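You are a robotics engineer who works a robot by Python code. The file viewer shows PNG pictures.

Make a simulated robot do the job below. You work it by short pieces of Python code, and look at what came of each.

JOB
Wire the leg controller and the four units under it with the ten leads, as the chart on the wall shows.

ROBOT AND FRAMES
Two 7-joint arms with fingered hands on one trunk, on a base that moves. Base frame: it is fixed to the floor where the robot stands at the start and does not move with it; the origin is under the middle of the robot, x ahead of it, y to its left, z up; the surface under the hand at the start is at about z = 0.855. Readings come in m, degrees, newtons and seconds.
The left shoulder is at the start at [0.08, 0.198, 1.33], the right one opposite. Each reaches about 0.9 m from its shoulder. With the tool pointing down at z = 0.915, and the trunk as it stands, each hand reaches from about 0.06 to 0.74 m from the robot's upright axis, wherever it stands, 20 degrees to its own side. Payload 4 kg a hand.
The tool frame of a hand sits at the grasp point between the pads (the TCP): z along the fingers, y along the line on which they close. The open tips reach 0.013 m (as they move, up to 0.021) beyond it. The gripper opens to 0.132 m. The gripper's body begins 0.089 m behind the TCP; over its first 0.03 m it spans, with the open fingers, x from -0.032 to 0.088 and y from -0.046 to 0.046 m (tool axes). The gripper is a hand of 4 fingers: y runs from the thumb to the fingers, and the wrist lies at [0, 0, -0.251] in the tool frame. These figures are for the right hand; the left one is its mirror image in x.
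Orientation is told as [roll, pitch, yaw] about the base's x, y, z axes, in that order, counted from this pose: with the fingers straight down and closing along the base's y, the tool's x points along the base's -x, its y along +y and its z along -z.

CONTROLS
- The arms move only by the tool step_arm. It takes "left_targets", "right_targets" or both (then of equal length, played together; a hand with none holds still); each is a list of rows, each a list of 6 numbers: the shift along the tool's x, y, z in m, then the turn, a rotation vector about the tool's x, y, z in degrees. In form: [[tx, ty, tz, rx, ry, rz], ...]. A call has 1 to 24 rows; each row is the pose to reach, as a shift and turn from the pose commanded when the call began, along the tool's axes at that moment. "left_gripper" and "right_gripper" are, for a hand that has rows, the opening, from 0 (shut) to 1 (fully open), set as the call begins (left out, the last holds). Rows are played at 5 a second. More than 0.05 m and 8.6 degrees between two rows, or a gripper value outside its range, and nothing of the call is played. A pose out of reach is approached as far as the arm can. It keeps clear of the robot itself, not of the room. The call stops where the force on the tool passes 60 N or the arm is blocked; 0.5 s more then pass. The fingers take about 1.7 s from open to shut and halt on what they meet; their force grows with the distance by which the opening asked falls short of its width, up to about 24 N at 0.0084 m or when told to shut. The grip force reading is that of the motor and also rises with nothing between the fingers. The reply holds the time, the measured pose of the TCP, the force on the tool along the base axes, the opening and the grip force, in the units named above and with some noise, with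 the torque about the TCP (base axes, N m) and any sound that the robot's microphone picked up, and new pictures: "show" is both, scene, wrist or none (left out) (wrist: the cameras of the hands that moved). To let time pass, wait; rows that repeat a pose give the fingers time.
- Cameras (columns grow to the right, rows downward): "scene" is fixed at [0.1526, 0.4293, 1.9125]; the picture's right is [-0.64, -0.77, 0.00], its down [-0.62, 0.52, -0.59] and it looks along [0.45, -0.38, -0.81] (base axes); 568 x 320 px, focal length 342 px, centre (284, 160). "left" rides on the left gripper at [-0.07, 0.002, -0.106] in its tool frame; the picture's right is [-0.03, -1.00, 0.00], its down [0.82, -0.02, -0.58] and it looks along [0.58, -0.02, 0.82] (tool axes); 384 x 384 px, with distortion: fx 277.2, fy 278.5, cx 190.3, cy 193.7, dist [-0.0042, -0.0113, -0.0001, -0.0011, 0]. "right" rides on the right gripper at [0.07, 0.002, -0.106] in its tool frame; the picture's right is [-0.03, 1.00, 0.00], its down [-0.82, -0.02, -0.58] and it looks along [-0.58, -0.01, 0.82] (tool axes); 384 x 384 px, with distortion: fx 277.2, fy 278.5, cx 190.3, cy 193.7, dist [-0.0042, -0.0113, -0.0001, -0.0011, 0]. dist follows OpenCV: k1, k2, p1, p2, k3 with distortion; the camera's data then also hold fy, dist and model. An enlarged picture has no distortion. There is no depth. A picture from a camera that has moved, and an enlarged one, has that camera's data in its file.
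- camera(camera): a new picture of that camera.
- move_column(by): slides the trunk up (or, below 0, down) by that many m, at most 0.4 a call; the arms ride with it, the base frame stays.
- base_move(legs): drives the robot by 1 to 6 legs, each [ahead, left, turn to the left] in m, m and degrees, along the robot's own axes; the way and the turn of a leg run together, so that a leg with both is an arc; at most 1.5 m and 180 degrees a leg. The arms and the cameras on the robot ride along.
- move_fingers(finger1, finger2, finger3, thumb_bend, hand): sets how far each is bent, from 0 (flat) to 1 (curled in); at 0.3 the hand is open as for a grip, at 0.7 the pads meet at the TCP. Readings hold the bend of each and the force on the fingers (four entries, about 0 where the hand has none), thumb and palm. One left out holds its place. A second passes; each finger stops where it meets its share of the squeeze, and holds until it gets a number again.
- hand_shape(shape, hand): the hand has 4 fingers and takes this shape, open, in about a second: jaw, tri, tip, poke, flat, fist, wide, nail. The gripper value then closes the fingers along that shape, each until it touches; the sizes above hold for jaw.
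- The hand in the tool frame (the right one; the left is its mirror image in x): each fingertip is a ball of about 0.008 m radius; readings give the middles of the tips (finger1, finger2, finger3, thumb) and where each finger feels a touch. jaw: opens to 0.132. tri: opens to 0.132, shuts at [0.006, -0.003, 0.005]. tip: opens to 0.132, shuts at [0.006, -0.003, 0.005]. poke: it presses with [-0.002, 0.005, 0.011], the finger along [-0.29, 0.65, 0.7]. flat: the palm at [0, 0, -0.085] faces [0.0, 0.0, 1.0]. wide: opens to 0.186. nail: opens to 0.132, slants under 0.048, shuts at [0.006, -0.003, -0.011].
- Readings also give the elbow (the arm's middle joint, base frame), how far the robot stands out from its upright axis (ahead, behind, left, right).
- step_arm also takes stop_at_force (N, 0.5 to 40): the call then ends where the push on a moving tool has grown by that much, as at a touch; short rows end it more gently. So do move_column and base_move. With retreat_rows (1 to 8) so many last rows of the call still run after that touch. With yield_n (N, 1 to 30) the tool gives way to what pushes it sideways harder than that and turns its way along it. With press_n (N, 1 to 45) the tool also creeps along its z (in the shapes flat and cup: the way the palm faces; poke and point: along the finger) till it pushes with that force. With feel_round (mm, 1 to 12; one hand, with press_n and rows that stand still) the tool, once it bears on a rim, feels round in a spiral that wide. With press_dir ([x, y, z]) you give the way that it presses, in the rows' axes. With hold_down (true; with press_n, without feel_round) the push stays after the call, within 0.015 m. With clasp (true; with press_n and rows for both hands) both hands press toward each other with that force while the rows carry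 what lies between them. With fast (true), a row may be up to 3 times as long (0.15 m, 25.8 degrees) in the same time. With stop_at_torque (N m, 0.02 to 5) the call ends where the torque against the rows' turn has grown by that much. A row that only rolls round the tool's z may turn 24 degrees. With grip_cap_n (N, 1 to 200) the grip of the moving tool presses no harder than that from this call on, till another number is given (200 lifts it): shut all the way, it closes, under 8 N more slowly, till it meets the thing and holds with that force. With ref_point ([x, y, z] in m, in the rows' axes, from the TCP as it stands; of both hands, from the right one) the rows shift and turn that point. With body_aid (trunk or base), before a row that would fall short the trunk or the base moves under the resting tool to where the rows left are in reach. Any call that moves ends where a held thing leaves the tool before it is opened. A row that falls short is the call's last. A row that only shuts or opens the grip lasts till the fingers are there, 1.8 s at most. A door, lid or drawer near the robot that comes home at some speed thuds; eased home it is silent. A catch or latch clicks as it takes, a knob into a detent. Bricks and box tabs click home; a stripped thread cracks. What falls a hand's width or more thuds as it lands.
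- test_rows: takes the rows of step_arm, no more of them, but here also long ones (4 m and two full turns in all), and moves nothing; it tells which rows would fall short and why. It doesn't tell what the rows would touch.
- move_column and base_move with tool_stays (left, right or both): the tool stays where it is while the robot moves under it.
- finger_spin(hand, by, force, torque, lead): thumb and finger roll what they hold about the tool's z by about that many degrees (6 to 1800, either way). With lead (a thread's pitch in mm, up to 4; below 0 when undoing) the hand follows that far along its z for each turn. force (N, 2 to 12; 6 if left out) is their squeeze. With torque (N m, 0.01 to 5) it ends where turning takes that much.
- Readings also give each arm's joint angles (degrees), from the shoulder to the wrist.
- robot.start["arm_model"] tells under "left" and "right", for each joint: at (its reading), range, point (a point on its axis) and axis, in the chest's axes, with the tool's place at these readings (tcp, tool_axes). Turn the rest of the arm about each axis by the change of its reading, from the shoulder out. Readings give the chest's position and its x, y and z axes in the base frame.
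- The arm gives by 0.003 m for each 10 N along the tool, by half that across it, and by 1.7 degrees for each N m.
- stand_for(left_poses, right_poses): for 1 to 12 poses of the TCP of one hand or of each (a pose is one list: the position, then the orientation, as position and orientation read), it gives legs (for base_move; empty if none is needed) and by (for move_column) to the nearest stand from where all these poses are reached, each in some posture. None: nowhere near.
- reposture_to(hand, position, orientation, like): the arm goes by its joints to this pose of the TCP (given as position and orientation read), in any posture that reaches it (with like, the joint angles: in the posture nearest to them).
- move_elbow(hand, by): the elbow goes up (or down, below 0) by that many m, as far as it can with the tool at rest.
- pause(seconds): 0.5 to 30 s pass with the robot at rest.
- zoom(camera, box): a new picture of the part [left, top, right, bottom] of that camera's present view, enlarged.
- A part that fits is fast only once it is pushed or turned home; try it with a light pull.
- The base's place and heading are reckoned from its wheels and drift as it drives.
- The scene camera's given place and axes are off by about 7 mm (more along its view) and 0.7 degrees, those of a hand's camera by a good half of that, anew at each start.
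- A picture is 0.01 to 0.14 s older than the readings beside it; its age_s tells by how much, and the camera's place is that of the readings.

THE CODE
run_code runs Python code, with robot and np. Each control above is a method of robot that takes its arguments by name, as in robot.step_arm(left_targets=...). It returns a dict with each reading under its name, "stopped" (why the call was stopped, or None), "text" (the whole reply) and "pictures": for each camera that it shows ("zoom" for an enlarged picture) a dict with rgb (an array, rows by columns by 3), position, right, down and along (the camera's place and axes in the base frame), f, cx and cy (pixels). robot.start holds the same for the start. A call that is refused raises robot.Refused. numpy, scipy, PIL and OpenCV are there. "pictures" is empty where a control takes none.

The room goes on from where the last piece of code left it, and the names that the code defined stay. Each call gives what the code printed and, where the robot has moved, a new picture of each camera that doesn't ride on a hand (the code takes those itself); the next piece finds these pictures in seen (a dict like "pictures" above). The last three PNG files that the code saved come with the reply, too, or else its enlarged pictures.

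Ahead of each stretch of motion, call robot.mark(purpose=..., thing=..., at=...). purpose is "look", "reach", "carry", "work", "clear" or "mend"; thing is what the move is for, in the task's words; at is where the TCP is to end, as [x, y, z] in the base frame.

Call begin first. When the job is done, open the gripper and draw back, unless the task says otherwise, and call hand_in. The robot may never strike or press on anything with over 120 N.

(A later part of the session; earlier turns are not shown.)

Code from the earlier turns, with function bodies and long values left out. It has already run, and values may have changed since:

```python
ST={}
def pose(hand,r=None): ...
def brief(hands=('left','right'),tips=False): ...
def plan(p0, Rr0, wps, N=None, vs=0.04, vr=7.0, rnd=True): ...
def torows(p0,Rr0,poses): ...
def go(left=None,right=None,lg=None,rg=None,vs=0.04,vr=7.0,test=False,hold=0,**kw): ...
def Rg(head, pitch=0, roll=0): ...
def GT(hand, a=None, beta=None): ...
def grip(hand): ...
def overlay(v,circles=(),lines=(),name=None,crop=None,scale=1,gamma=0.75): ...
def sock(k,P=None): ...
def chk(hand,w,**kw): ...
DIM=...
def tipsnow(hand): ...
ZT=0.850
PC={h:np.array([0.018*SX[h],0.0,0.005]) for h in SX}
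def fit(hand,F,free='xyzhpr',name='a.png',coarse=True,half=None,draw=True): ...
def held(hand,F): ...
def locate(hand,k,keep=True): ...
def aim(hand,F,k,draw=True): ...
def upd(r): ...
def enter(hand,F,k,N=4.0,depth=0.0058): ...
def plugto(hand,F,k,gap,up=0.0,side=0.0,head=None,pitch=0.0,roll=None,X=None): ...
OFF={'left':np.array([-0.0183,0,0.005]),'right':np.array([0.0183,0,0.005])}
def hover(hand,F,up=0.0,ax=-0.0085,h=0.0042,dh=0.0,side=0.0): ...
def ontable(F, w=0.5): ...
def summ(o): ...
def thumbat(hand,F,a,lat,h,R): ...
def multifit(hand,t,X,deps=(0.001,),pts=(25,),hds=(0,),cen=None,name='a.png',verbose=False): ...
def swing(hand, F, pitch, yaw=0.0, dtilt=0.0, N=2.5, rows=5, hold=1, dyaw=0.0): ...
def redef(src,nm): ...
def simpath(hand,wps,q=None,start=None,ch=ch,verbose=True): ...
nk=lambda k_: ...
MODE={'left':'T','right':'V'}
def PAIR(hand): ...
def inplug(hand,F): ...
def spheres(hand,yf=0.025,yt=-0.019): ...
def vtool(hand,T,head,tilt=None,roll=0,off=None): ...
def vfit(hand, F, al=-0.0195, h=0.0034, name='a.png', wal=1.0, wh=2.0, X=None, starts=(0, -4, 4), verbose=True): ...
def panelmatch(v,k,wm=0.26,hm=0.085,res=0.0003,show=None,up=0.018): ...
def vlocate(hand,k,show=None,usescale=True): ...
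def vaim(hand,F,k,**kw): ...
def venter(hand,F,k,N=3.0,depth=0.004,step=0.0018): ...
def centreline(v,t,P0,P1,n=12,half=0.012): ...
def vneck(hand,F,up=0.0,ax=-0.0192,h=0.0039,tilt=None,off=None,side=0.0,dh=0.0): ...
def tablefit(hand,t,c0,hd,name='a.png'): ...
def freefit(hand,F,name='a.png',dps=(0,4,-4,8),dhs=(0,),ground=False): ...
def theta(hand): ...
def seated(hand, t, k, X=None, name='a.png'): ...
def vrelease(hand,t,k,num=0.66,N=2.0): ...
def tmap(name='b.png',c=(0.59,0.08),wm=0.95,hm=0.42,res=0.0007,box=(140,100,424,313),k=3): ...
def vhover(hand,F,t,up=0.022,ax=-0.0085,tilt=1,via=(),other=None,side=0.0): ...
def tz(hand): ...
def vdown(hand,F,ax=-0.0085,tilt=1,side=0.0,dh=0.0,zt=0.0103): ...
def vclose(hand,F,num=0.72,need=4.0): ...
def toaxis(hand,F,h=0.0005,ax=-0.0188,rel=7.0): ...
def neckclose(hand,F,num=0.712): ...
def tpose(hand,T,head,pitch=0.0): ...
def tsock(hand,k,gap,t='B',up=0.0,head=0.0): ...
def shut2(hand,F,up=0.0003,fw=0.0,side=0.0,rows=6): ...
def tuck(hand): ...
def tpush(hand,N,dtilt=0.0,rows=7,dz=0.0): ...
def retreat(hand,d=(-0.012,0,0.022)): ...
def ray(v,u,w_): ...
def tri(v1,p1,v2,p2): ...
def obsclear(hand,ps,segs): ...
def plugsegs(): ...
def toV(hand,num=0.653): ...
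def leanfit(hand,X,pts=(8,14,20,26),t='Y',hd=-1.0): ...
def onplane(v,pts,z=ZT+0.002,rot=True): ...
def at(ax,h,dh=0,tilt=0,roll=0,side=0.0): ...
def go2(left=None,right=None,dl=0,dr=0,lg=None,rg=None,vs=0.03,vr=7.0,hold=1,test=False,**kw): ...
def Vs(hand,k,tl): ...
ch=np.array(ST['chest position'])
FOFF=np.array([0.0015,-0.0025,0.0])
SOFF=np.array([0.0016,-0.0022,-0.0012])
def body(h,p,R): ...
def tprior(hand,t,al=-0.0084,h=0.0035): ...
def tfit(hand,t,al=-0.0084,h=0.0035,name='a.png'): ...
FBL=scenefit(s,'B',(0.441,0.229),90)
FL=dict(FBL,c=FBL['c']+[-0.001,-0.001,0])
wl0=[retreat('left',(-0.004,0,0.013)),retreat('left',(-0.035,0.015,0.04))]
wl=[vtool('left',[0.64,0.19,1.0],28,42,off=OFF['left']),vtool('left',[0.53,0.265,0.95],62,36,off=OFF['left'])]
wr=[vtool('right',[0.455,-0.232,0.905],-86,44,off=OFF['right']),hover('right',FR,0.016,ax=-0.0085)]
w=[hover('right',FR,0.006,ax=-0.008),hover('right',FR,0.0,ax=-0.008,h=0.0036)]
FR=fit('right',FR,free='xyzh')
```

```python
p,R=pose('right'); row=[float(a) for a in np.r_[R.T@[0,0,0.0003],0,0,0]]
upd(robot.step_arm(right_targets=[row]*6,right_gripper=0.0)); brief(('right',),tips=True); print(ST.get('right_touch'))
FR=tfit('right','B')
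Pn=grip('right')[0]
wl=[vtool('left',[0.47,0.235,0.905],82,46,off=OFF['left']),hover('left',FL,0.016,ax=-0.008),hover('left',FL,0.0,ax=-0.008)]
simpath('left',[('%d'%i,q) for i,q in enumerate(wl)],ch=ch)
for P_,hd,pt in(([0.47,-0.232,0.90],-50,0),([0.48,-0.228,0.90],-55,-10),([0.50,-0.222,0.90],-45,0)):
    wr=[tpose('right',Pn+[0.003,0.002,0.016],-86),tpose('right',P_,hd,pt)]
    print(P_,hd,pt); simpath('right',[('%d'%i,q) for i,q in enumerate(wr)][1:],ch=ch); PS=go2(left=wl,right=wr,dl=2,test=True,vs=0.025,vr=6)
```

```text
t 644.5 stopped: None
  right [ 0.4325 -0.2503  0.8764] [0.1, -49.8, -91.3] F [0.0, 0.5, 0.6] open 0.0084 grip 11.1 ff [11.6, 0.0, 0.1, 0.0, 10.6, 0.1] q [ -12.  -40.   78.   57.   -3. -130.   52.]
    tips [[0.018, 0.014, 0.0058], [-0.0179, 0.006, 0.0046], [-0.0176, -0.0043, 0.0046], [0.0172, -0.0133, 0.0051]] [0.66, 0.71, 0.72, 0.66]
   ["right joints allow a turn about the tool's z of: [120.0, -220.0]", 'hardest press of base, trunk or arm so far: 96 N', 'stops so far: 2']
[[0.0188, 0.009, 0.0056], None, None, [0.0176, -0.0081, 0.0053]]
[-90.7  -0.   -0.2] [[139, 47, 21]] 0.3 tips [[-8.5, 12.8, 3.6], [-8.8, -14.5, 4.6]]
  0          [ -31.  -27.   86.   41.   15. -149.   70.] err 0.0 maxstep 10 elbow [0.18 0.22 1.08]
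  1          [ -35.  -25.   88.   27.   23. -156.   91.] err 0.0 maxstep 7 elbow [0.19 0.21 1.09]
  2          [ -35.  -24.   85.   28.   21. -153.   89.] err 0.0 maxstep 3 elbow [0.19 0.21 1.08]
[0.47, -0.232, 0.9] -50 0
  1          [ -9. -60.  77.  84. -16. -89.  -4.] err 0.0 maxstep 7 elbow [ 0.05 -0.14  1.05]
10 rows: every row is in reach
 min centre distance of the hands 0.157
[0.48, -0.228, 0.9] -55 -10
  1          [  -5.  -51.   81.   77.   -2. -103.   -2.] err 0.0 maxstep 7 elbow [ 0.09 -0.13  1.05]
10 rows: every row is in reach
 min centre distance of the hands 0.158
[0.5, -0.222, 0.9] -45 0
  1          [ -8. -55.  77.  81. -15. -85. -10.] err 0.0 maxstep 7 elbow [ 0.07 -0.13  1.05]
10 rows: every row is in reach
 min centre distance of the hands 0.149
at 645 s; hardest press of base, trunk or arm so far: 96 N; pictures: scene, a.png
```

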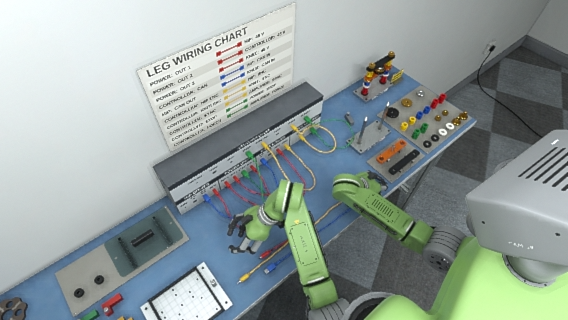

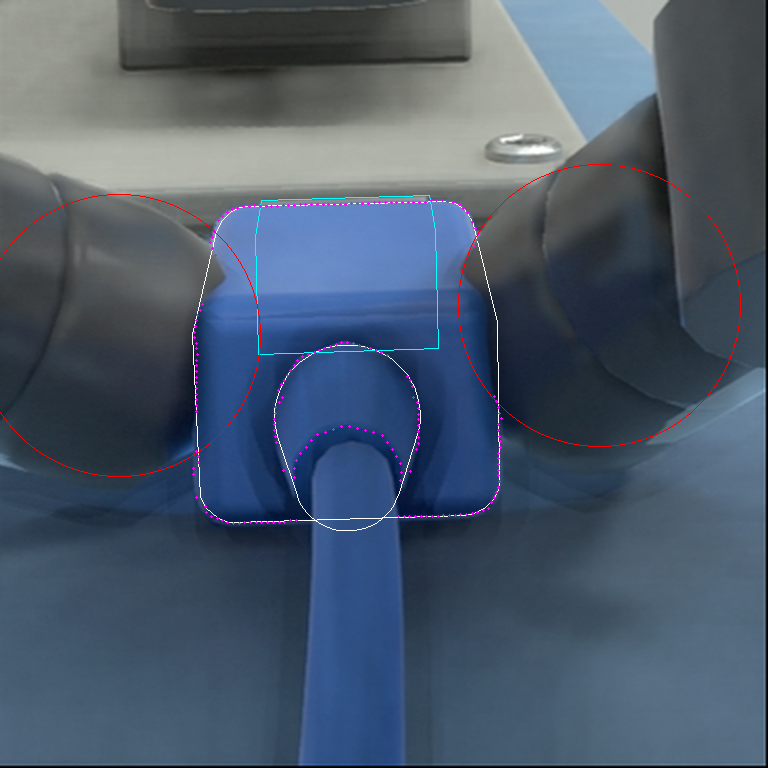

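```python
wr=[tpose('right',Pn+[0.003,0.002,0.016],-86),tpose('right',[0.482,-0.229,0.902],-52,-12)]
PS=go2(left=wl[:2],right=wr,dl=3,test=True,vs=0.025,vr=6)
print([float(np.linalg.norm(body('left',*PS['left'][i])[4]-body('right',*PS['right'][i])[4]).round(3)) for i in range(len(PS['left']))])
robot.mark(purpose='reach',thing='last blue lead, left plug',at=wl[2][0].tolist())
go2(left=wl[:2],right=wr,dl=3,vs=0.025,vr=6); brief(tips=True); print(ST['right_elbow'],ST['left_elbow'])
FL=tablefit('left','B',FL['c'],FL['ang'][0])
```

```text
10 rows: every row is in reach
 min centre distance of the hands 0.168
[0.237, 0.239, 0.243, 0.222, 0.206, 0.195, 0.191, 0.178, 0.168, 0.168]
t 646.7 stopped: None
  left [0.4399 0.2268 0.8935] [0.1, 50.3, -90.9] F [0.5, -0.2, 0.4] open 0.0278 grip 0.2 ff [0.1, 0.0, 0.0, 0.0, 0.1, 0.1] q [ -36.  -25.   88.   28.   23. -156.   91.]
    tips [[-0.0181, 0.021, 0.0047], [0.0173, 0.0209, 0.0054], [0.0187, -0.022, 0.0055], [-0.019, -0.023, 0.0049]] [0.62, 0.62, 0.62, 0.62]
  right [ 0.4896 -0.2371  0.9173] [0.0, -38.0, -52.0] F [-0.1, 0.6, -0.6] open 0.0083 grip 11.0 ff [9.7, 0.1, 0.0, 0.0, 9.7, 0.0] q [  -3.  -52.   82.   78.    1. -102.   -7.]
    tips [[0.018, 0.014, 0.0058], [-0.0179, 0.006, 0.0046], [-0.0182, -0.0045, 0.0052], [0.0172, -0.0133, 0.0051]] [0.67, 0.71, 0.71, 0.66]
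   ["left joints allow a turn about the tool's z of: [260.0, -80.0]", "right joints allow a turn about the tool's z of: [180.0, -160.0]", 'hardest press of base, trunk or arm so far: 96 N', 'stops so far: 2']
[0.0916, -0.1287, 1.059] [0.1864, 0.2108, 1.0904]
B [0.4404 0.2273 0.857 ] head 88.8 [[167, 56, 21]] px 0.45 tips [[-8.4, -20.6, 19.6], [-8.9, 23.4, 18.8]]
at 647 s; hardest press of base, trunk or arm so far: 96 N; pictures: scene, a.png
```

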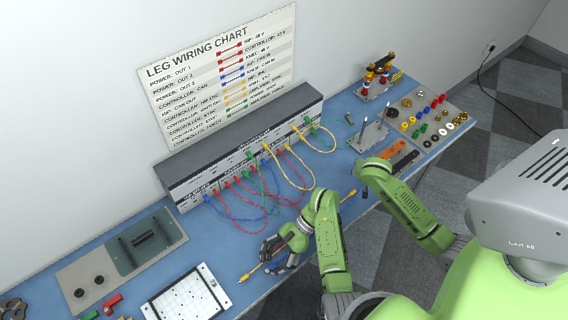

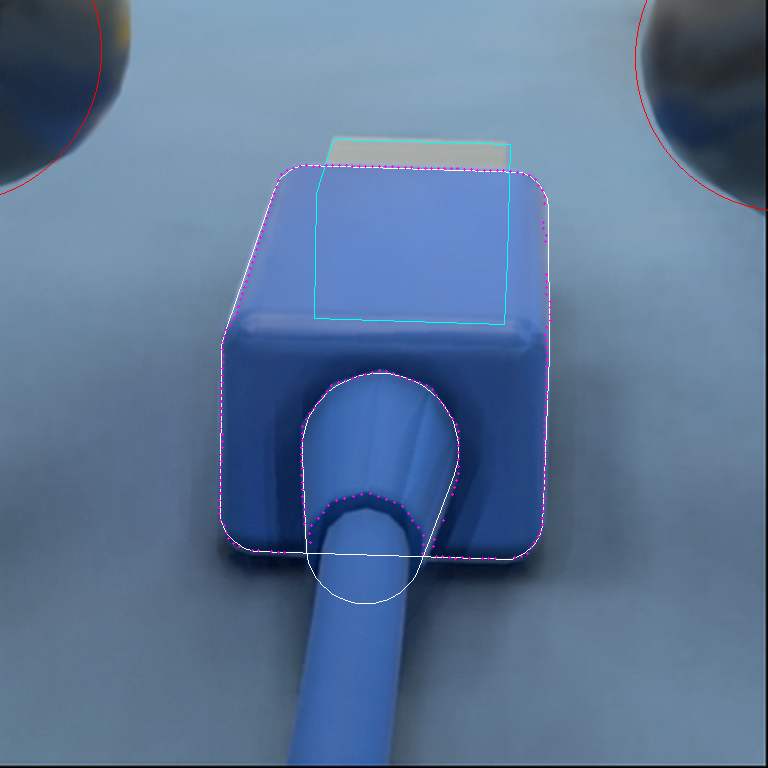

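```python
w=[hover('left',FL,0.006,ax=-0.009),hover('left',FL,0.0,ax=-0.009,h=0.003)]; chk('left',w)
go(left=w,vs=0.007,hold=1); print(ST['left_contact_force'],ST.get('left_touch'),((tipsnow('left')[:,2]-ZT)*1000).round(1))
FL=fit('left',FL,free='xyzh')
```

```text
left clearance mm {'table': (2.2, 'f1_0')}
[-0.3, 0.1, 1.1] [[-0.0231, 0.0193, 0.014], None, None, None] [ 9.8 36.4 37.7  9.3]
B c [0.4404 0.2268 0.8561] hpr [89.  0.  0.] {} {} med px 0.28 [[176, 57, 19]]
  pinch in plug mm [-9.1  1.4  3.8] plug-in-hand hpr [-0.   0.2 -0.3] tips [[-9.4, -19.6, 3.8], [-9.8, 24.4, 3.2]]
at 648 s; hardest press of base, trunk or arm so far: 96 N; pictures: scene, a.png
```

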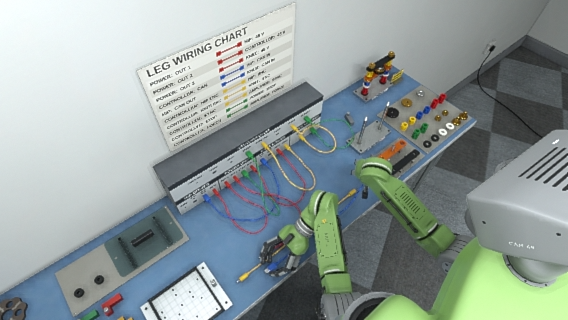

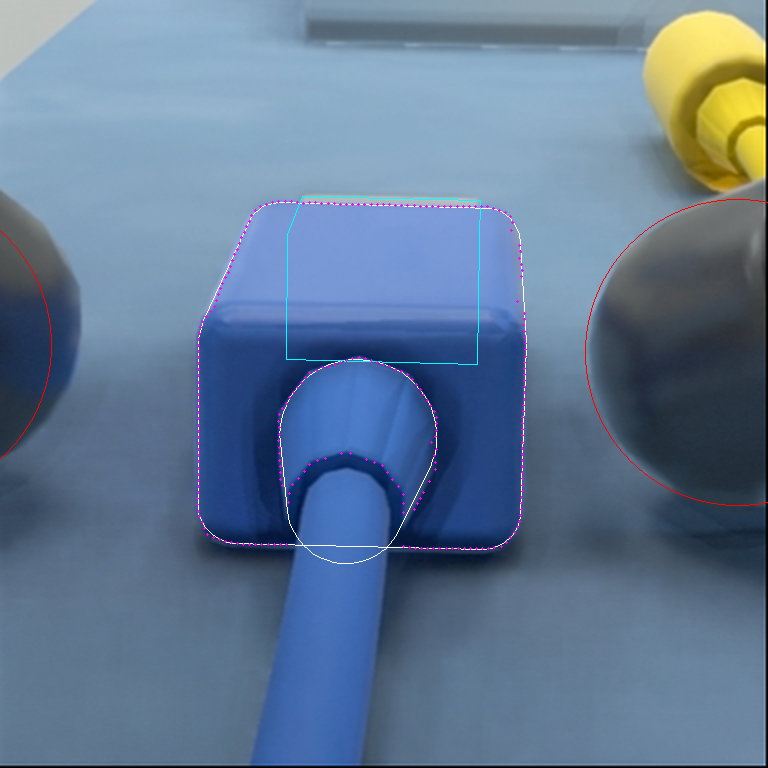

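```python
p,R=pose('left'); row=[float(a) for a in np.r_[R.T@(Rg(89)@[0.0006,-0.001,0.0002]),0,0,0]]
upd(robot.step_arm(left_targets=[row]*6,left_gripper=0.0)); brief(('left',),tips=True); print(ST.get('left_touch'))
FL=tfit('left','B'); PL=grip('left')[0]; PR=grip('right')[0]
wl=[tpose('left',PL+[0.003,0.004,0.022],86),tpose('left',[0.485,0.262,0.945],66),tpose('left',[0.575,0.312,0.98],40)]
wr=[tpose('right',PR+[0.003,0.008,0.012],-48,-10),tpose('right',[0.51,-0.168,0.958],-37,-4),tpose('right',[0.57,-0.085,1.0],-24)]
def sync(wl,wr,ns):
    out={}
    for h,w_ in(('left',wl),('right',wr)):
        cur=pose(h); out[h]=[]
        for q,n in zip(w_,ns): out[h]+=plan(*cur,[q],N=n); cur=q
    return out
PS=sync(wl,wr,(2,5,6))
print(robot.test_rows(**{h+'_targets':torows(*pose(h),PS[h]) for h in PS})['text'].split('\n')[0])
print('wrists',[float(np.linalg.norm(body('left',*PS['left'][i])[4]-body('right',*PS['right'][i])[4]).round(3)) for i in range(len(PS['left']))])
nk=lambda h,p,R: p+R@PC[h]-(R@GT(h).T)[:,0]*0.0145
print('necks',[float(np.linalg.norm(nk('left',*PS['left'][i])-nk('right',*PS['right'][i])).round(3)) for i in range(len(PS['left']))],np.linalg.norm(nk('left',*pose('left'))-nk('right',*pose('right'))))
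simpath('left',[('%d'%i,q) for i,q in enumerate(wl)],ch=ch); simpath('right',[('%d'%i,q) for i,q in enumerate(wr)],ch=ch)
```

```text
t 649.5 stopped: None
  left [0.4394 0.2251 0.8759] [-0.5, 49.6, -91.3] F [0.0, 0.3, 0.9] open 0.0098 grip 15.1 ff [11.6, 0.0, 0.1, 0.0, 11.6, 0.0] q [ -35.  -24.   85.   28.   21. -153.   89.]
    tips [[-0.0177, 0.0147, 0.0042], [0.0179, 0.0058, 0.0036], [0.0183, -0.005, 0.0045], [-0.0195, -0.0139, 0.0039]] [0.66, 0.71, 0.72, 0.66]
   ["left joints allow a turn about the tool's z of: [260.0, -80.0]", 'hardest press of base, trunk or arm so far: 96 N', 'stops so far: 2']
[[-0.0185, 0.0097, 0.0041], None, None, [-0.0188, -0.0083, 0.005]]
[88.8 -0.6 -0.1] [[152, 58, 22]] 0.47 tips [[-6.9, -13.8, 3.4], [-8.4, 14.8, 2.4]]
every row is in reach
wrists [0.17, 0.166, 0.163, 0.161, 0.161, 0.163, 0.166, 0.17, 0.175, 0.181, 0.189, 0.198, 0.208]
necks [0.422, 0.42, 0.417, 0.415, 0.413, 0.411, 0.409, 0.404, 0.4, 0.395, 0.391, 0.387, 0.383] 0.4238038372972334
  0          [ -36.  -27.   87.   32.   19. -154.   85.] err 0.0 maxstep 2 elbow [0.18 0.22 1.08]
  1          [ -30.  -38.   87.   58.   -3. -133.   40.] err 0.0 maxstep 9 elbow [0.15 0.24 1.07]
  2          [-13. -39.  84.  69.  -8. -98. -13.] err 0.0 maxstep 10 elbow [0.15 0.26 1.06]
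  0          [  -4.  -53.   82.   81.    0. -100.  -11.] err 0.0 maxstep 4 elbow [ 0.09 -0.13  1.05]
  1          [-13. -53.  83.  85.  -4. -99. -14.] err 0.0 maxstep 2 elbow [ 0.09 -0.13  1.06]
  2          [-22. -41.  84.  76.  -4. -98. -21.] err 0.0 maxstep 2 elbow [ 0.14 -0.12  1.06]
at 650 s; hardest press of base, trunk or arm so far: 96 N; pictures: scene, a.png
```

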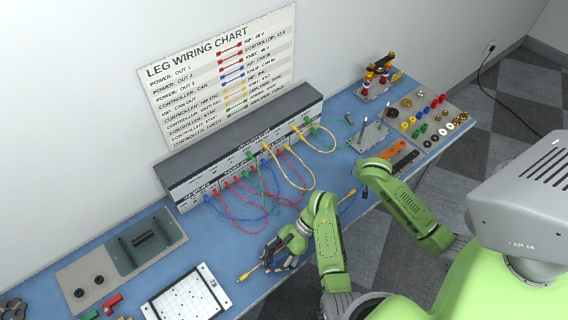

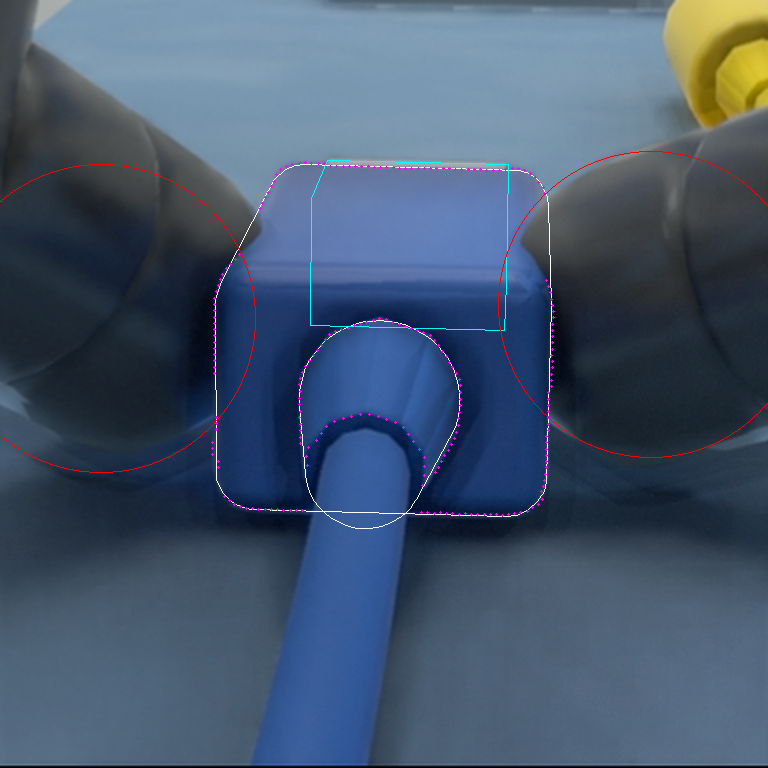

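```python
robot.mark(purpose='carry',thing='blue lead to HIP CAN IN and CONTROLLER CAN',at=tsock('left','h_canin',0.003)[0].tolist())
upd(robot.move_fingers(finger3=0.40,finger2=1.0,hand='right')); upd(robot.move_fingers(finger3=0.40,finger2=1.0,hand='left'))
PS=sync(wl,wr,(2,6,7))
upd(robot.step_arm(**{h+'_targets':torows(*pose(h),PS[h]) for h in PS})); brief(tips=True)
FR=fit('right',held('right',FR),coarse=False,name='b.png'); FL=fit('left',held('left',FL),coarse=False)
s=tmap('c.png',k=6,res=0.0006,wm=0.8,hm=0.42,c=(0.59,0.05))
```

```text
t 655.7 stopped: None
  left [0.5818 0.3185 0.9977] [0.2, 50.4, -139.6] F [0.0, 0.2, -0.2] open 0.0128 grip 8.9 ff [9.5, 0.0, 0.1, 0.0, 9.4, 0.0] q [-13. -39.  84.  70.  -9. -98. -13.]
    tips [[-0.018, 0.0144, 0.0044], [0.0184, -0.0185, -0.0116], [0.0178, -0.0377, 0.0088], [-0.0187, -0.0124, 0.0036]] [0.66, 0.84, 0.51, 0.66]
  right [ 0.5775 -0.0877  1.0161] [-0.1, -50.0, -24.0] F [1.0, 0.0, -0.5] open 0.0126 grip 9.7 ff [9.7, 0.0, 0.1, 0.0, 9.7, 0.1] q [-22. -42.  84.  76.  -4. -98. -20.]
    tips [[0.018, 0.014, 0.0058], [-0.0187, -0.018, -0.0128], [-0.0177, -0.0395, 0.0095], [0.0172, -0.0133, 0.0051]] [0.67, 0.85, 0.5, 0.66]
   ["left joints allow a turn about the tool's z of: [160.0, -180.0]", "right joints allow a turn about the tool's z of: [190.0, -150.0]", 'hardest press of base, trunk or arm so far: 96 N', 'stops so far: 2']
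B c [ 0.5786 -0.087   0.9951] hpr [-23.1   0.9   0.1] {} {} med px 0.29 [[141, 52, 22]]
  pinch in plug mm [-8.4 -0.9  4.1] plug-in-hand hpr [1.  0.9 0.1] tips [[-7.6, 13.0, 3.5], [-8.1, -14.3, 4.7]]
B c [0.581  0.3166 0.9779] hpr [40.2  0.8  0. ] {} {} med px 0.33 [[138, 57, 22]]
  pinch in plug mm [-5.7  0.8  2.8] plug-in-hand hpr [-0.1  0.4  0.1] tips [[-6.2, -13.6, 3.3], [-7.3, 13.2, 3.2]]
at 656 s; hardest press of base, trunk or arm so far: 96 N; pictures: scene, b.png, a.png, c.png
```

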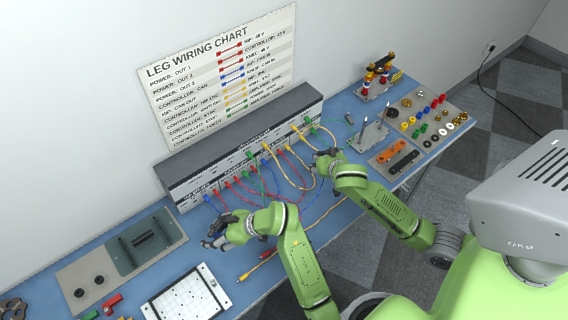

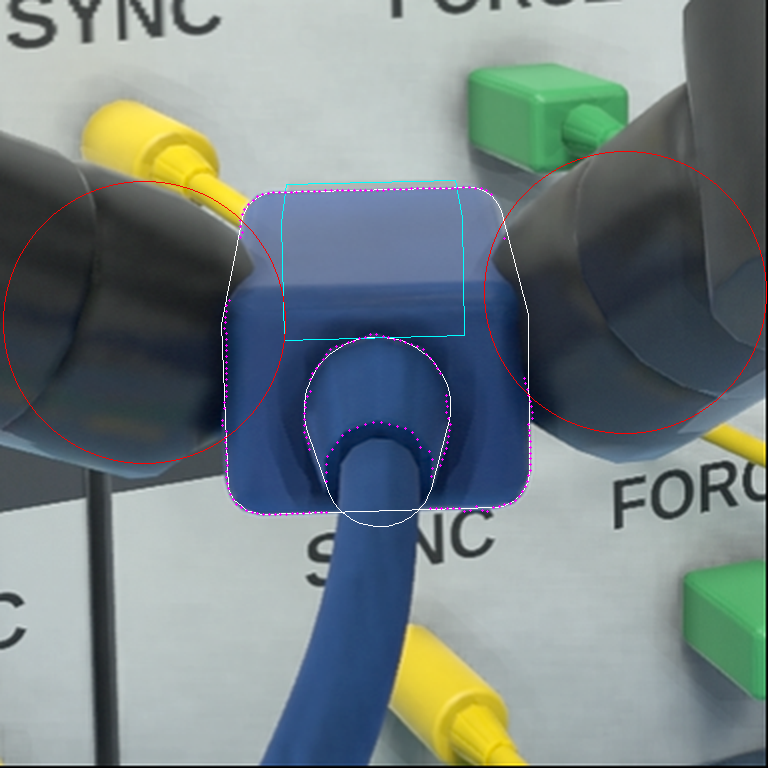

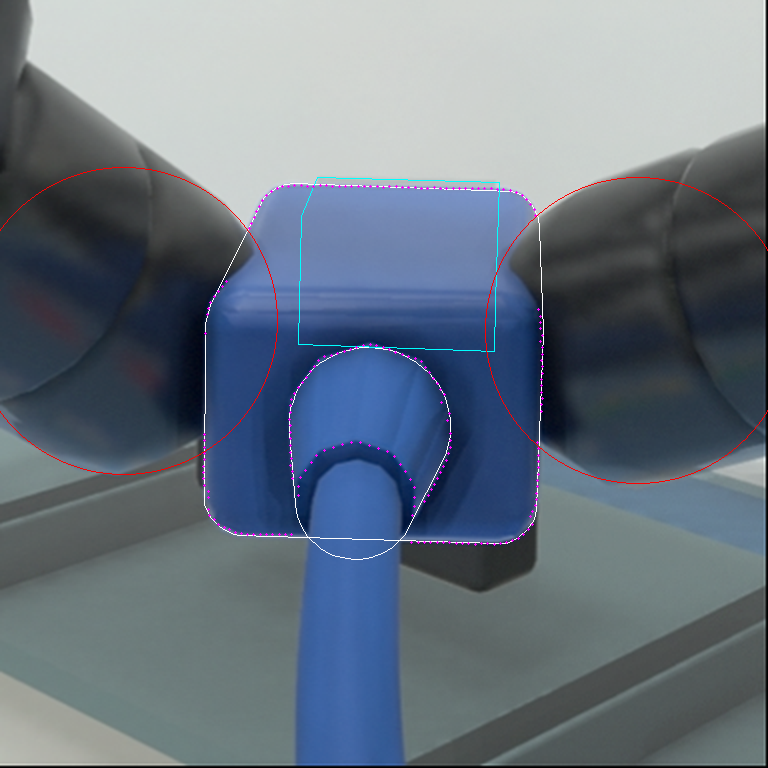

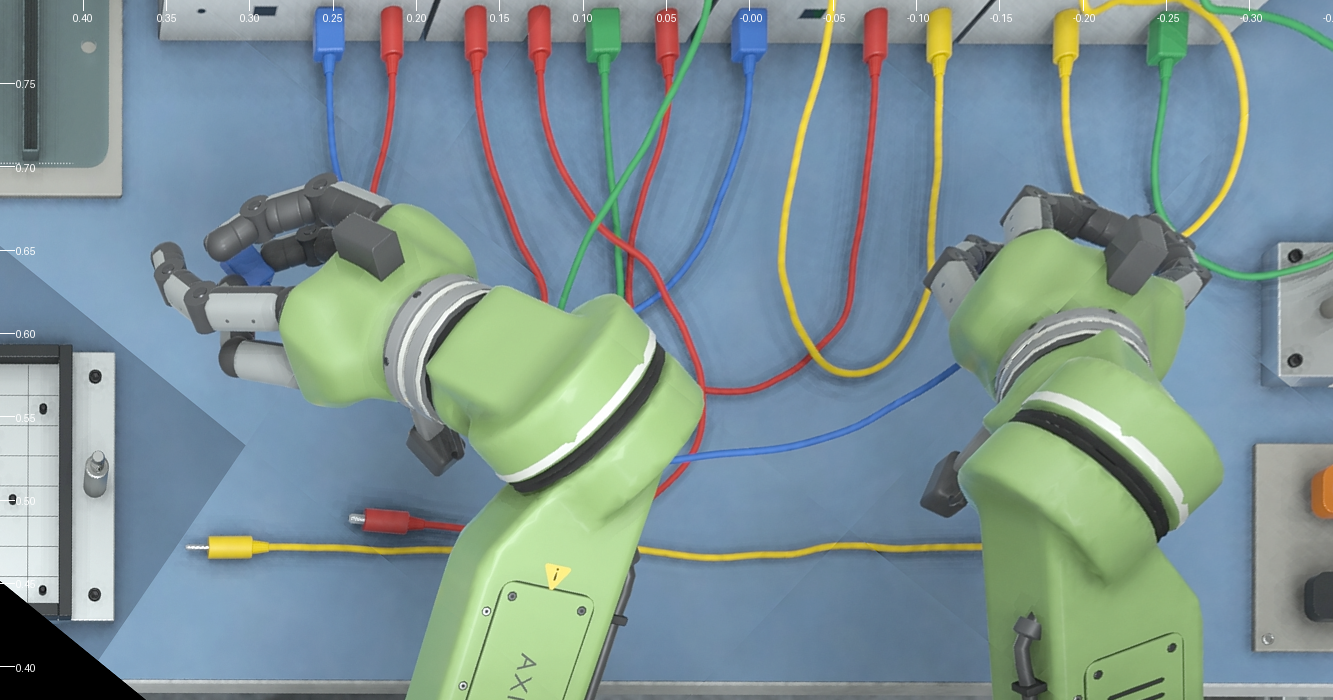

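```python
tuck('left'); tuck('right')
FR=fit('right',held('right',FR),coarse=False,draw=False); FL=fit('left',held('left',FL),coarse=False,draw=False)
XS=sock('h_canin')+SOFF
wl=[tpose('left',[0.655,0.312,0.962],18),plugto('left',FL,'h_canin',0.034,up=0.040,side=0.008,X=XS)]
wr=[tpose('right',[0.60,-0.03,1.01],-17),tpose('right',[0.628,0.025,1.015],-10)]
chk('left',wl); PS=sync(wl,wr,(5,5)); print(robot.test_rows(**{h+'_targets':torows(*pose(h),PS[h]) for h in PS})['text'].split('\n')[0])
print('necks',[float(np.linalg.norm(nk('left',*PS['left'][i])-nk('right',*PS['right'][i])).round(3)) for i in range(len(PS['left']))])
upd(robot.step_arm(**{h+'_targets':torows(*pose(h),PS[h]+[PS[h][-1]]) for h in PS})); brief()
XL,vl_=locate('left','h_canin'); overlay(vl_,[(XL,0.002,'red')],scale=1.2,name='a.png')
s=tmap('b.png',k=6,res=0.0006,wm=0.8,hm=0.42,c=(0.59,0.05))
```

```text
left [0.66, 0.9, 0.41, 0.66] [9.6, 0.0, 0.0, 0.0, 9.6, 0.1]
left [0.67, 0.96, 0.4, 0.38] [8.8, 0.1, 0.0, 0.1, 8.8, 0.0]
left [0.67, 1.0, 0.4, 0.37] [8.9, 0.0, 0.0, 0.0, 8.9, 0.1]
left [0.66, 1.0, 0.71, 0.38] [9.8, 0.1, 0.0, 0.0, 9.8, 0.0]
left [0.66, 0.99, 0.83, 0.38] [9.7, 0.0, 0.1, 0.0, 9.8, 0.1]
[[-0.0181, 0.015, 0.0042], [0.0175, -0.0191, -0.0443], [0.0181, 0.01, -0.0141], [-0.0193, -0.0131, 0.0054]]
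right [0.67, 0.9, 0.4, 0.66] [9.8, 0.0, 0.0, 0.0, 9.6, 0.0]
right [0.67, 0.96, 0.4, 0.38] [9.1, 0.1, 0.0, 0.1, 9.0, 0.0]
right [0.67, 1.0, 0.4, 0.36] [9.1, 0.1, 0.0, 0.1, 9.0, 0.1]
right [0.67, 1.0, 0.71, 0.37] [10.0, 0.1, 0.0, 0.1, 9.9, 0.0]
right [0.67, 1.0, 0.83, 0.37] [10.1, 0.0, 0.1, 0.1, 9.9, 0.0]
[[0.018, 0.014, 0.0058], [-0.0181, -0.0187, -0.0436], [-0.0173, 0.0097, -0.0154], [0.0179, -0.014, 0.0054]]
B c [ 0.5777 -0.0875  0.9957] hpr [-24.9   1.2  -1.5] {} {} med px 0.22 [[153, 53, 21]]
  pinch in plug mm [-7.8 -0.7  3.6] plug-in-hand hpr [-0.8  1.2 -1.4] tips [[-7.4, 13.4, 3.4], [-7.2, -14.6, 3.1]]
B c [0.58   0.3165 0.9785] hpr [43.1  1.   2.5] {} {} med px 0.35 [[156, 58, 21]]
  pinch in plug mm [-5.1  0.9  2.3] plug-in-hand hpr [2.9 0.6 2.7] tips [[-6.5, -14.0, 3.4], [-4.9, 13.9, 0.4]]
left clearance mm {}
every row is in reach
necks [0.374, 0.365, 0.357, 0.349, 0.341, 0.332, 0.324, 0.316, 0.309, 0.303]
t 669.0 stopped: None
  left [0.7211 0.3018 0.9377] [4.6, 49.2, 179.9] F [-0.2, 0.5, -0.3] open 0.0126 grip 9.2 ff [9.8, 0.1, 0.0, 0.0, 9.6, 0.0] q [  7. -14.  68.  51.  31. -67. -83.]
  right [0.635  0.0241 1.0336] [0.1, -50.0, -9.9] F [-0.5, 0.2, -0.1] open 0.0124 grip 9.8 ff [9.8, 0.0, 0.0, 0.1, 9.9, 0.1] q [-29. -23.  82.  61.  -1. -94. -28.]
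   ["left joints allow a turn about the tool's z of: [90.0, -260.0]", "right joints allow a turn about the tool's z of: [200.0, -140.0]", 'hardest press of base, trunk or arm so far: 96 N', 'stops so far: 2']
  h_canin offset [ 0.94 -0.53] matched to scene 0.95 {'c_hipenc': [0.96, -0.21], 'h_enc': [1.49, -0.78]}
at 669 s; hardest press of base, trunk or arm so far: 96 N; pictures: scene, a.png, b.png
```

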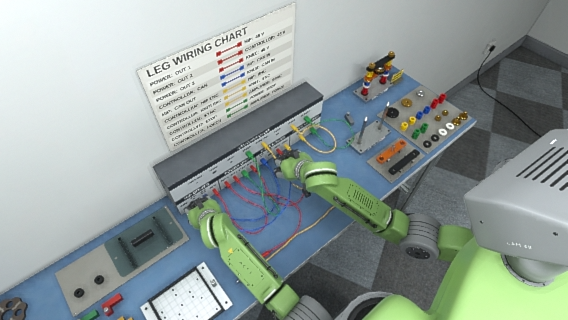

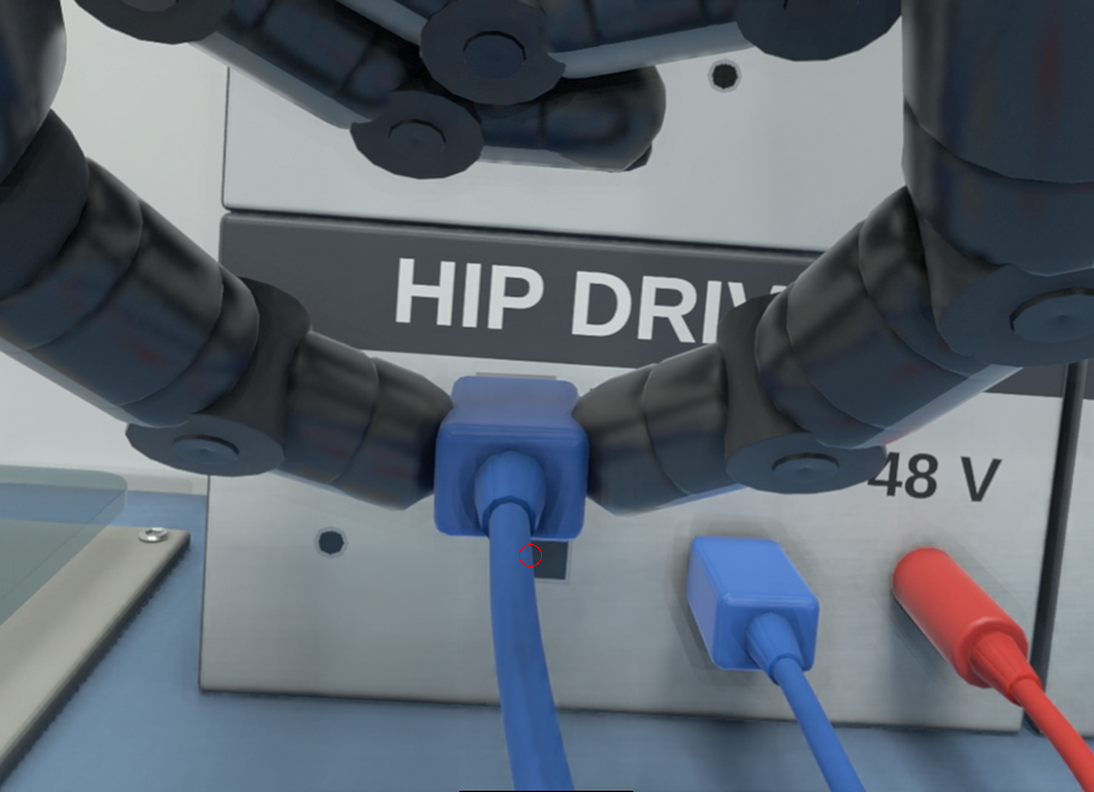

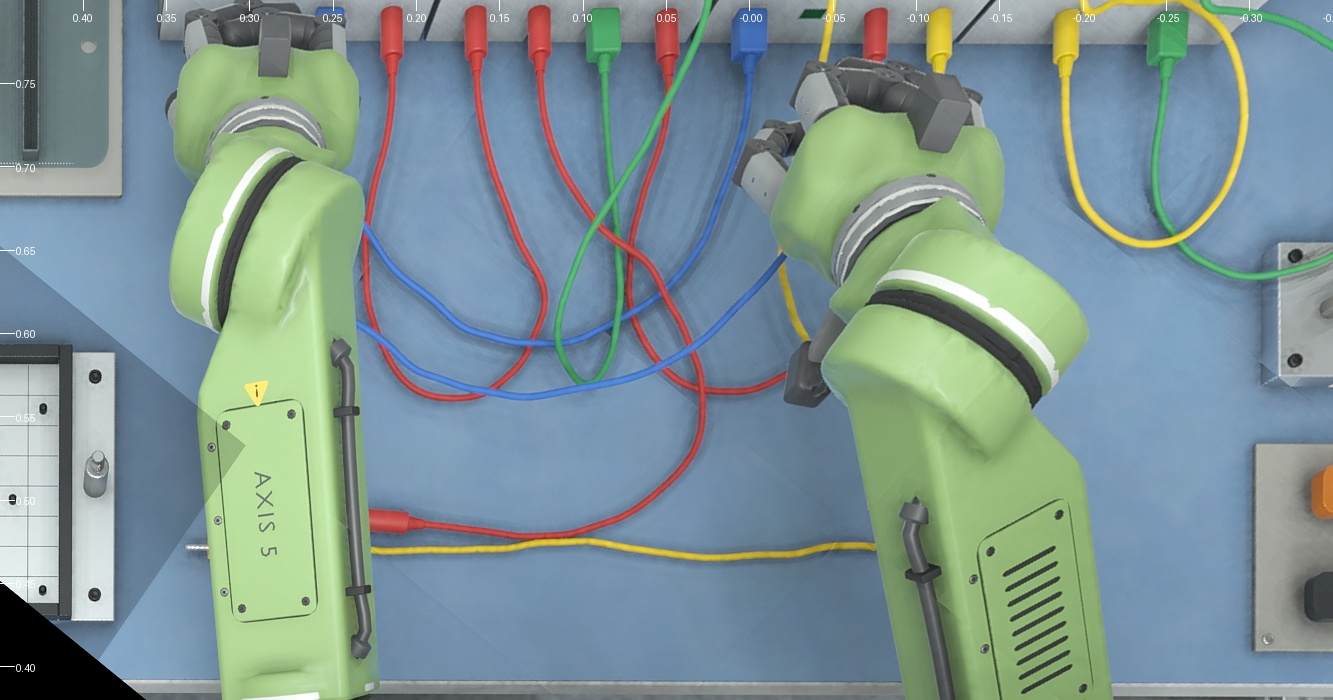

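```python
FL=fit('left',held('left',FL),coarse=False,draw=False)
wl=[plugto('left',FL,'h_canin',0.012,up=0.008,X=XL),plugto('left',FL,'h_canin',0.0035,X=XL)]; chk('left',wl)
go(left=wl,vs=0.010,vr=3,hold=2); brief(('left',)); print(ST.get('left_touch'))
FL=aim('left',FL,'h_canin')
```

```text
B c [0.7186 0.3003 0.9183] hpr [-1.   0.2 -1. ] {} {} med px 0.41 [[162, 58, 21]]
  pinch in plug mm [-5.5  0.9  2.5] plug-in-hand hpr [2.5 1.  1.9] tips [[-6.9, -14.0, 3.5], [-5.5, 14.0, 0.8]]
left clearance mm {'panel': (15.6, 'f3_0'), 'table': (26.3, 'f1_0')}
t 670.9 stopped: None
  left [0.7506 0.2944 0.9005] [2.6, 49.0, 179.3] F [0.4, -0.4, 0.8] open 0.0126 grip 9.4 ff [9.7, 0.0, 0.0, 0.0, 9.6, 0.0] q [  5.  -5.  60.  44.  25. -60. -84.]
   ["left joints allow a turn about the tool's z of: [90.0, -260.0]", 'hardest press of base, trunk or arm so far: 96 N', 'stops so far: 2']
[[-0.0186, 0.0095, 0.0038], None, None, [-0.0187, -0.0078, 0.0056]]
B c [0.7483 0.2934 0.8811] hpr [-0.2 -0.2 -0.3] {} {} med px 0.42 [[165, 55, 21]]
  pinch in plug mm [-5.7  0.9  2.5] plug-in-hand hpr [2.5 0.9 1.4] tips [[-7.0, -14.1, 3.4], [-5.7, 14.0, 1.0]]
  h_canin offset [ 1.78 -0.42] matched to scene 0.86 {}
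  tip rel. socket (in, left, up) mm [-2.74  0.04  0.17] plug hpr [ 0.1 -0.2 -0.3]
at 671 s; hardest press of base, trunk or arm so far: 96 N; pictures: scene, a.png
```

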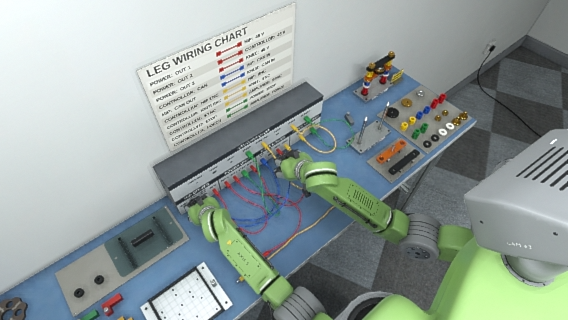

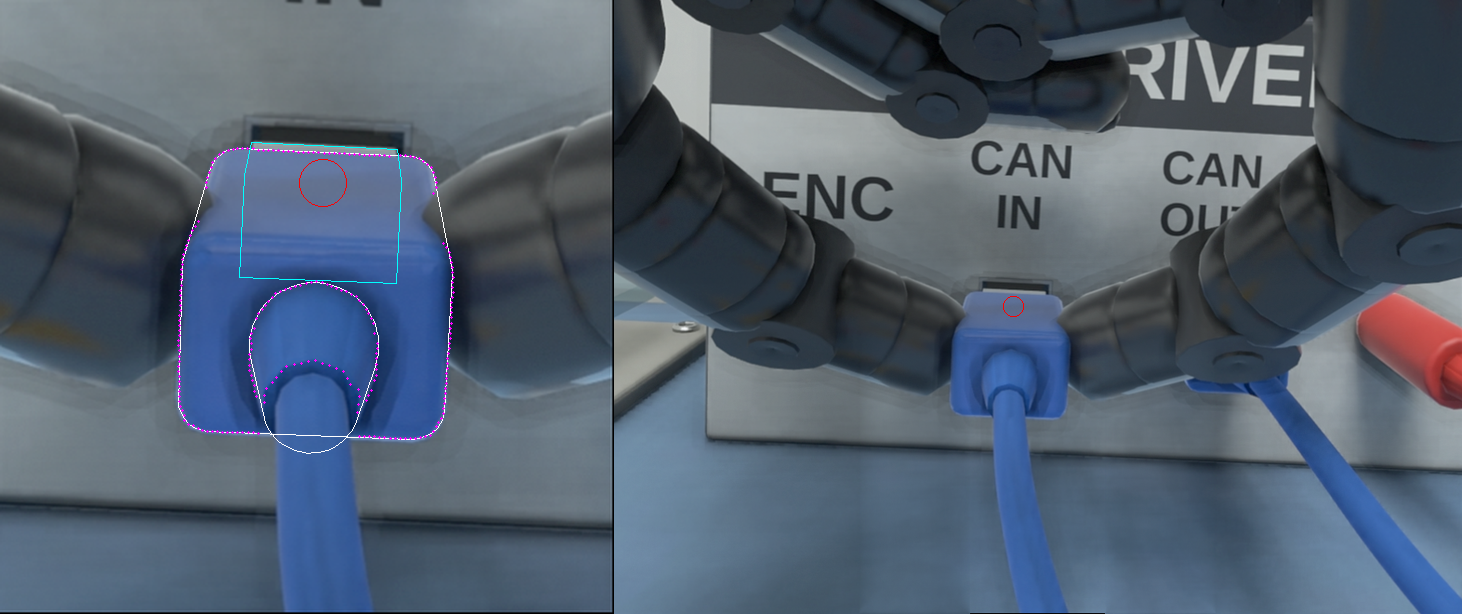

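```python
FL['e']=np.array([-0.004,0.0002,-0.0003])
FL=enter('left',FL,'h_canin',N=4,depth=0.007)
brief(('left',),tips=True)
```

```text
enter: moved [ 7.  -0.2  0.4] F [-4.4, -0.6, 0.3] ff [10.3, 0.0, 0.0, 0.1, 10.1, 0.0] []  of 5
B c [0.7546 0.293  0.8815] hpr [ 0.2 -1.3 -0.2] {} {} med px 0.41 [[170, 57, 21]]
  pinch in plug mm [-5.1  1.1  2.5] plug-in-hand hpr [ 2.9 -0.1  1.5] tips [[-6.5, -13.9, 3.3], [-5.8, 13.6, 1.0]]
  h_canin offset [ 1.9  -0.34] matched to scene 0.91 {}
  tip rel. socket (in, left, up) mm [ 3.58 -0.01  0.16] plug hpr [ 0.4 -1.3 -0.2]
t 672.3 stopped: None
  left [0.7576 0.2942 0.9009] [2.6, 48.9, 179.3] F [-4.4, -0.6, 0.3] open 0.0126 grip 10.7 ff [10.3, 0.0, 0.0, 0.1, 10.1, 0.0] q [  5.  -3.  59.  43.  25. -59. -84.]
    tips [[-0.0181, 0.015, 0.0042], [0.0175, -0.0191, -0.0443], [0.0179, 0.0104, -0.015], [-0.0197, -0.0125, 0.0047]] [0.66, 0.99, 0.83, 0.38]
   ["left joints allow a turn about the tool's z of: [90.0, -260.0]", 'hardest press of base, trunk or arm so far: 96 N', 'stops so far: 2']
at 673 s; hardest press of base, trunk or arm so far: 96 N; pictures: scene, a.png
```

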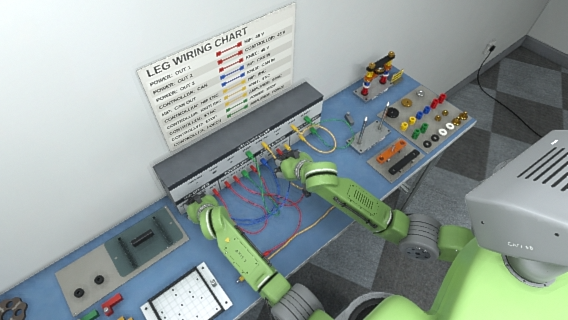

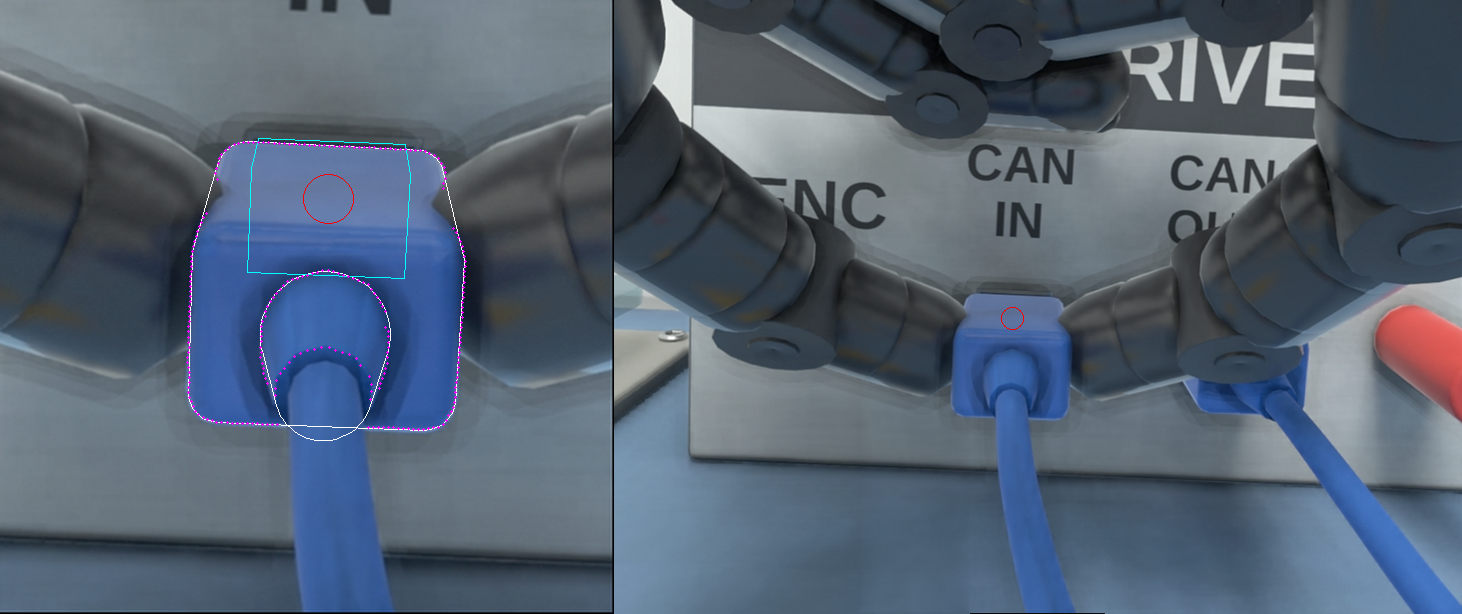

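```python
ok=tpush('left',16,dtilt=4,rows=10)
FL=aim('left',FL,'h_canin')
```

```text
push: moved [ 7.5 -0.4 -0.1] ori [2.6, 52.6, 179.1] F [-13.4, 1.1, 2.3] ff [15.1, 0.0, 0.1, 0.0, 12.2, 0.0] [] None [[-0.0189, 0.0129, 0.0034], None, None, [-0.0194, -0.0072, 0.0035]]
B c [0.7598 0.2925 0.8818] hpr [-1.3 -2.  -0.4] {} {} med px 0.43 [[171, 59, 20]]
  pinch in plug mm [-2.8  1.1  2.1] plug-in-hand hpr [ 1.8 -4.6  1.3] tips [[-4.0, -13.9, 2.8], [-3.7, 13.6, 0.7]]
  h_canin offset [ 2.94 -0.3 ] matched to scene 0.90 {}
  tip rel. socket (in, left, up) mm [ 8.76 -0.06  0.21] plug hpr [-1.  -2.  -0.4]
at 675 s; hardest press of base, trunk or arm so far: 96 N; pictures: scene, a.png
```

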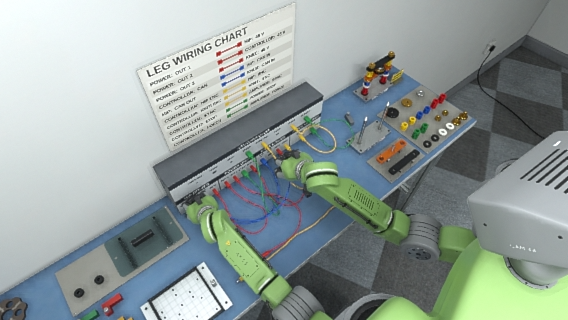

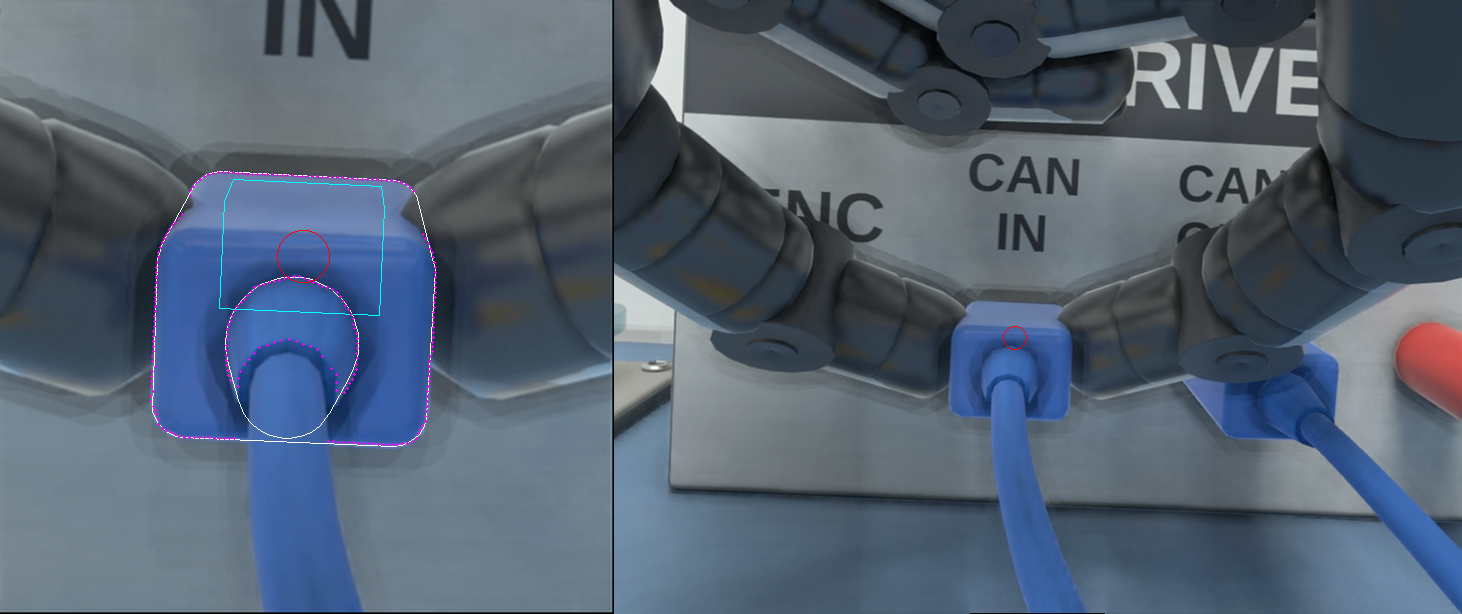

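```python
print(DIM['B'])
ok=tpush('left',18,dtilt=2,rows=7)
FL=aim('left',FL,'h_canin')
```

```text
{'L': 0.026, 'W': 0.017, 'H': 0.013, 'r': 0.0022, 'tl': 0.012, 'tw': 0.012, 'th': 0.008}
push: moved [3.5 0.4 0.7] ori [2.9, 54.2, 179.2] F [-15.6, 1.1, 0.9] ff [16.9, 0.0, 0.0, 0.0, 12.0, 0.1] ['heard: snap'] None [[-0.0202, 0.0145, 0.0021], None, None, [-0.0197, -0.007, 0.0036]]
B c [0.7619 0.2929 0.8817] hpr [-0.7 -2.4 -1.1] {} {} med px 0.44 [[171, 60, 21]]
  pinch in plug mm [-1.1  1.3  2.4] plug-in-hand hpr [ 2.5 -6.6  0.8] tips [[-2.5, -13.7, 2.9], [-2.6, 13.4, 2.4]]
  h_canin offset [ 2.18 -0.07] matched to scene 0.92 {}
  tip rel. socket (in, left, up) mm [10.91 -0.19  0.11] plug hpr [-0.5 -2.4 -1.1]
at 677 s; hardest press of base, trunk or arm so far: 96 N; pictures: scene, a.png
```

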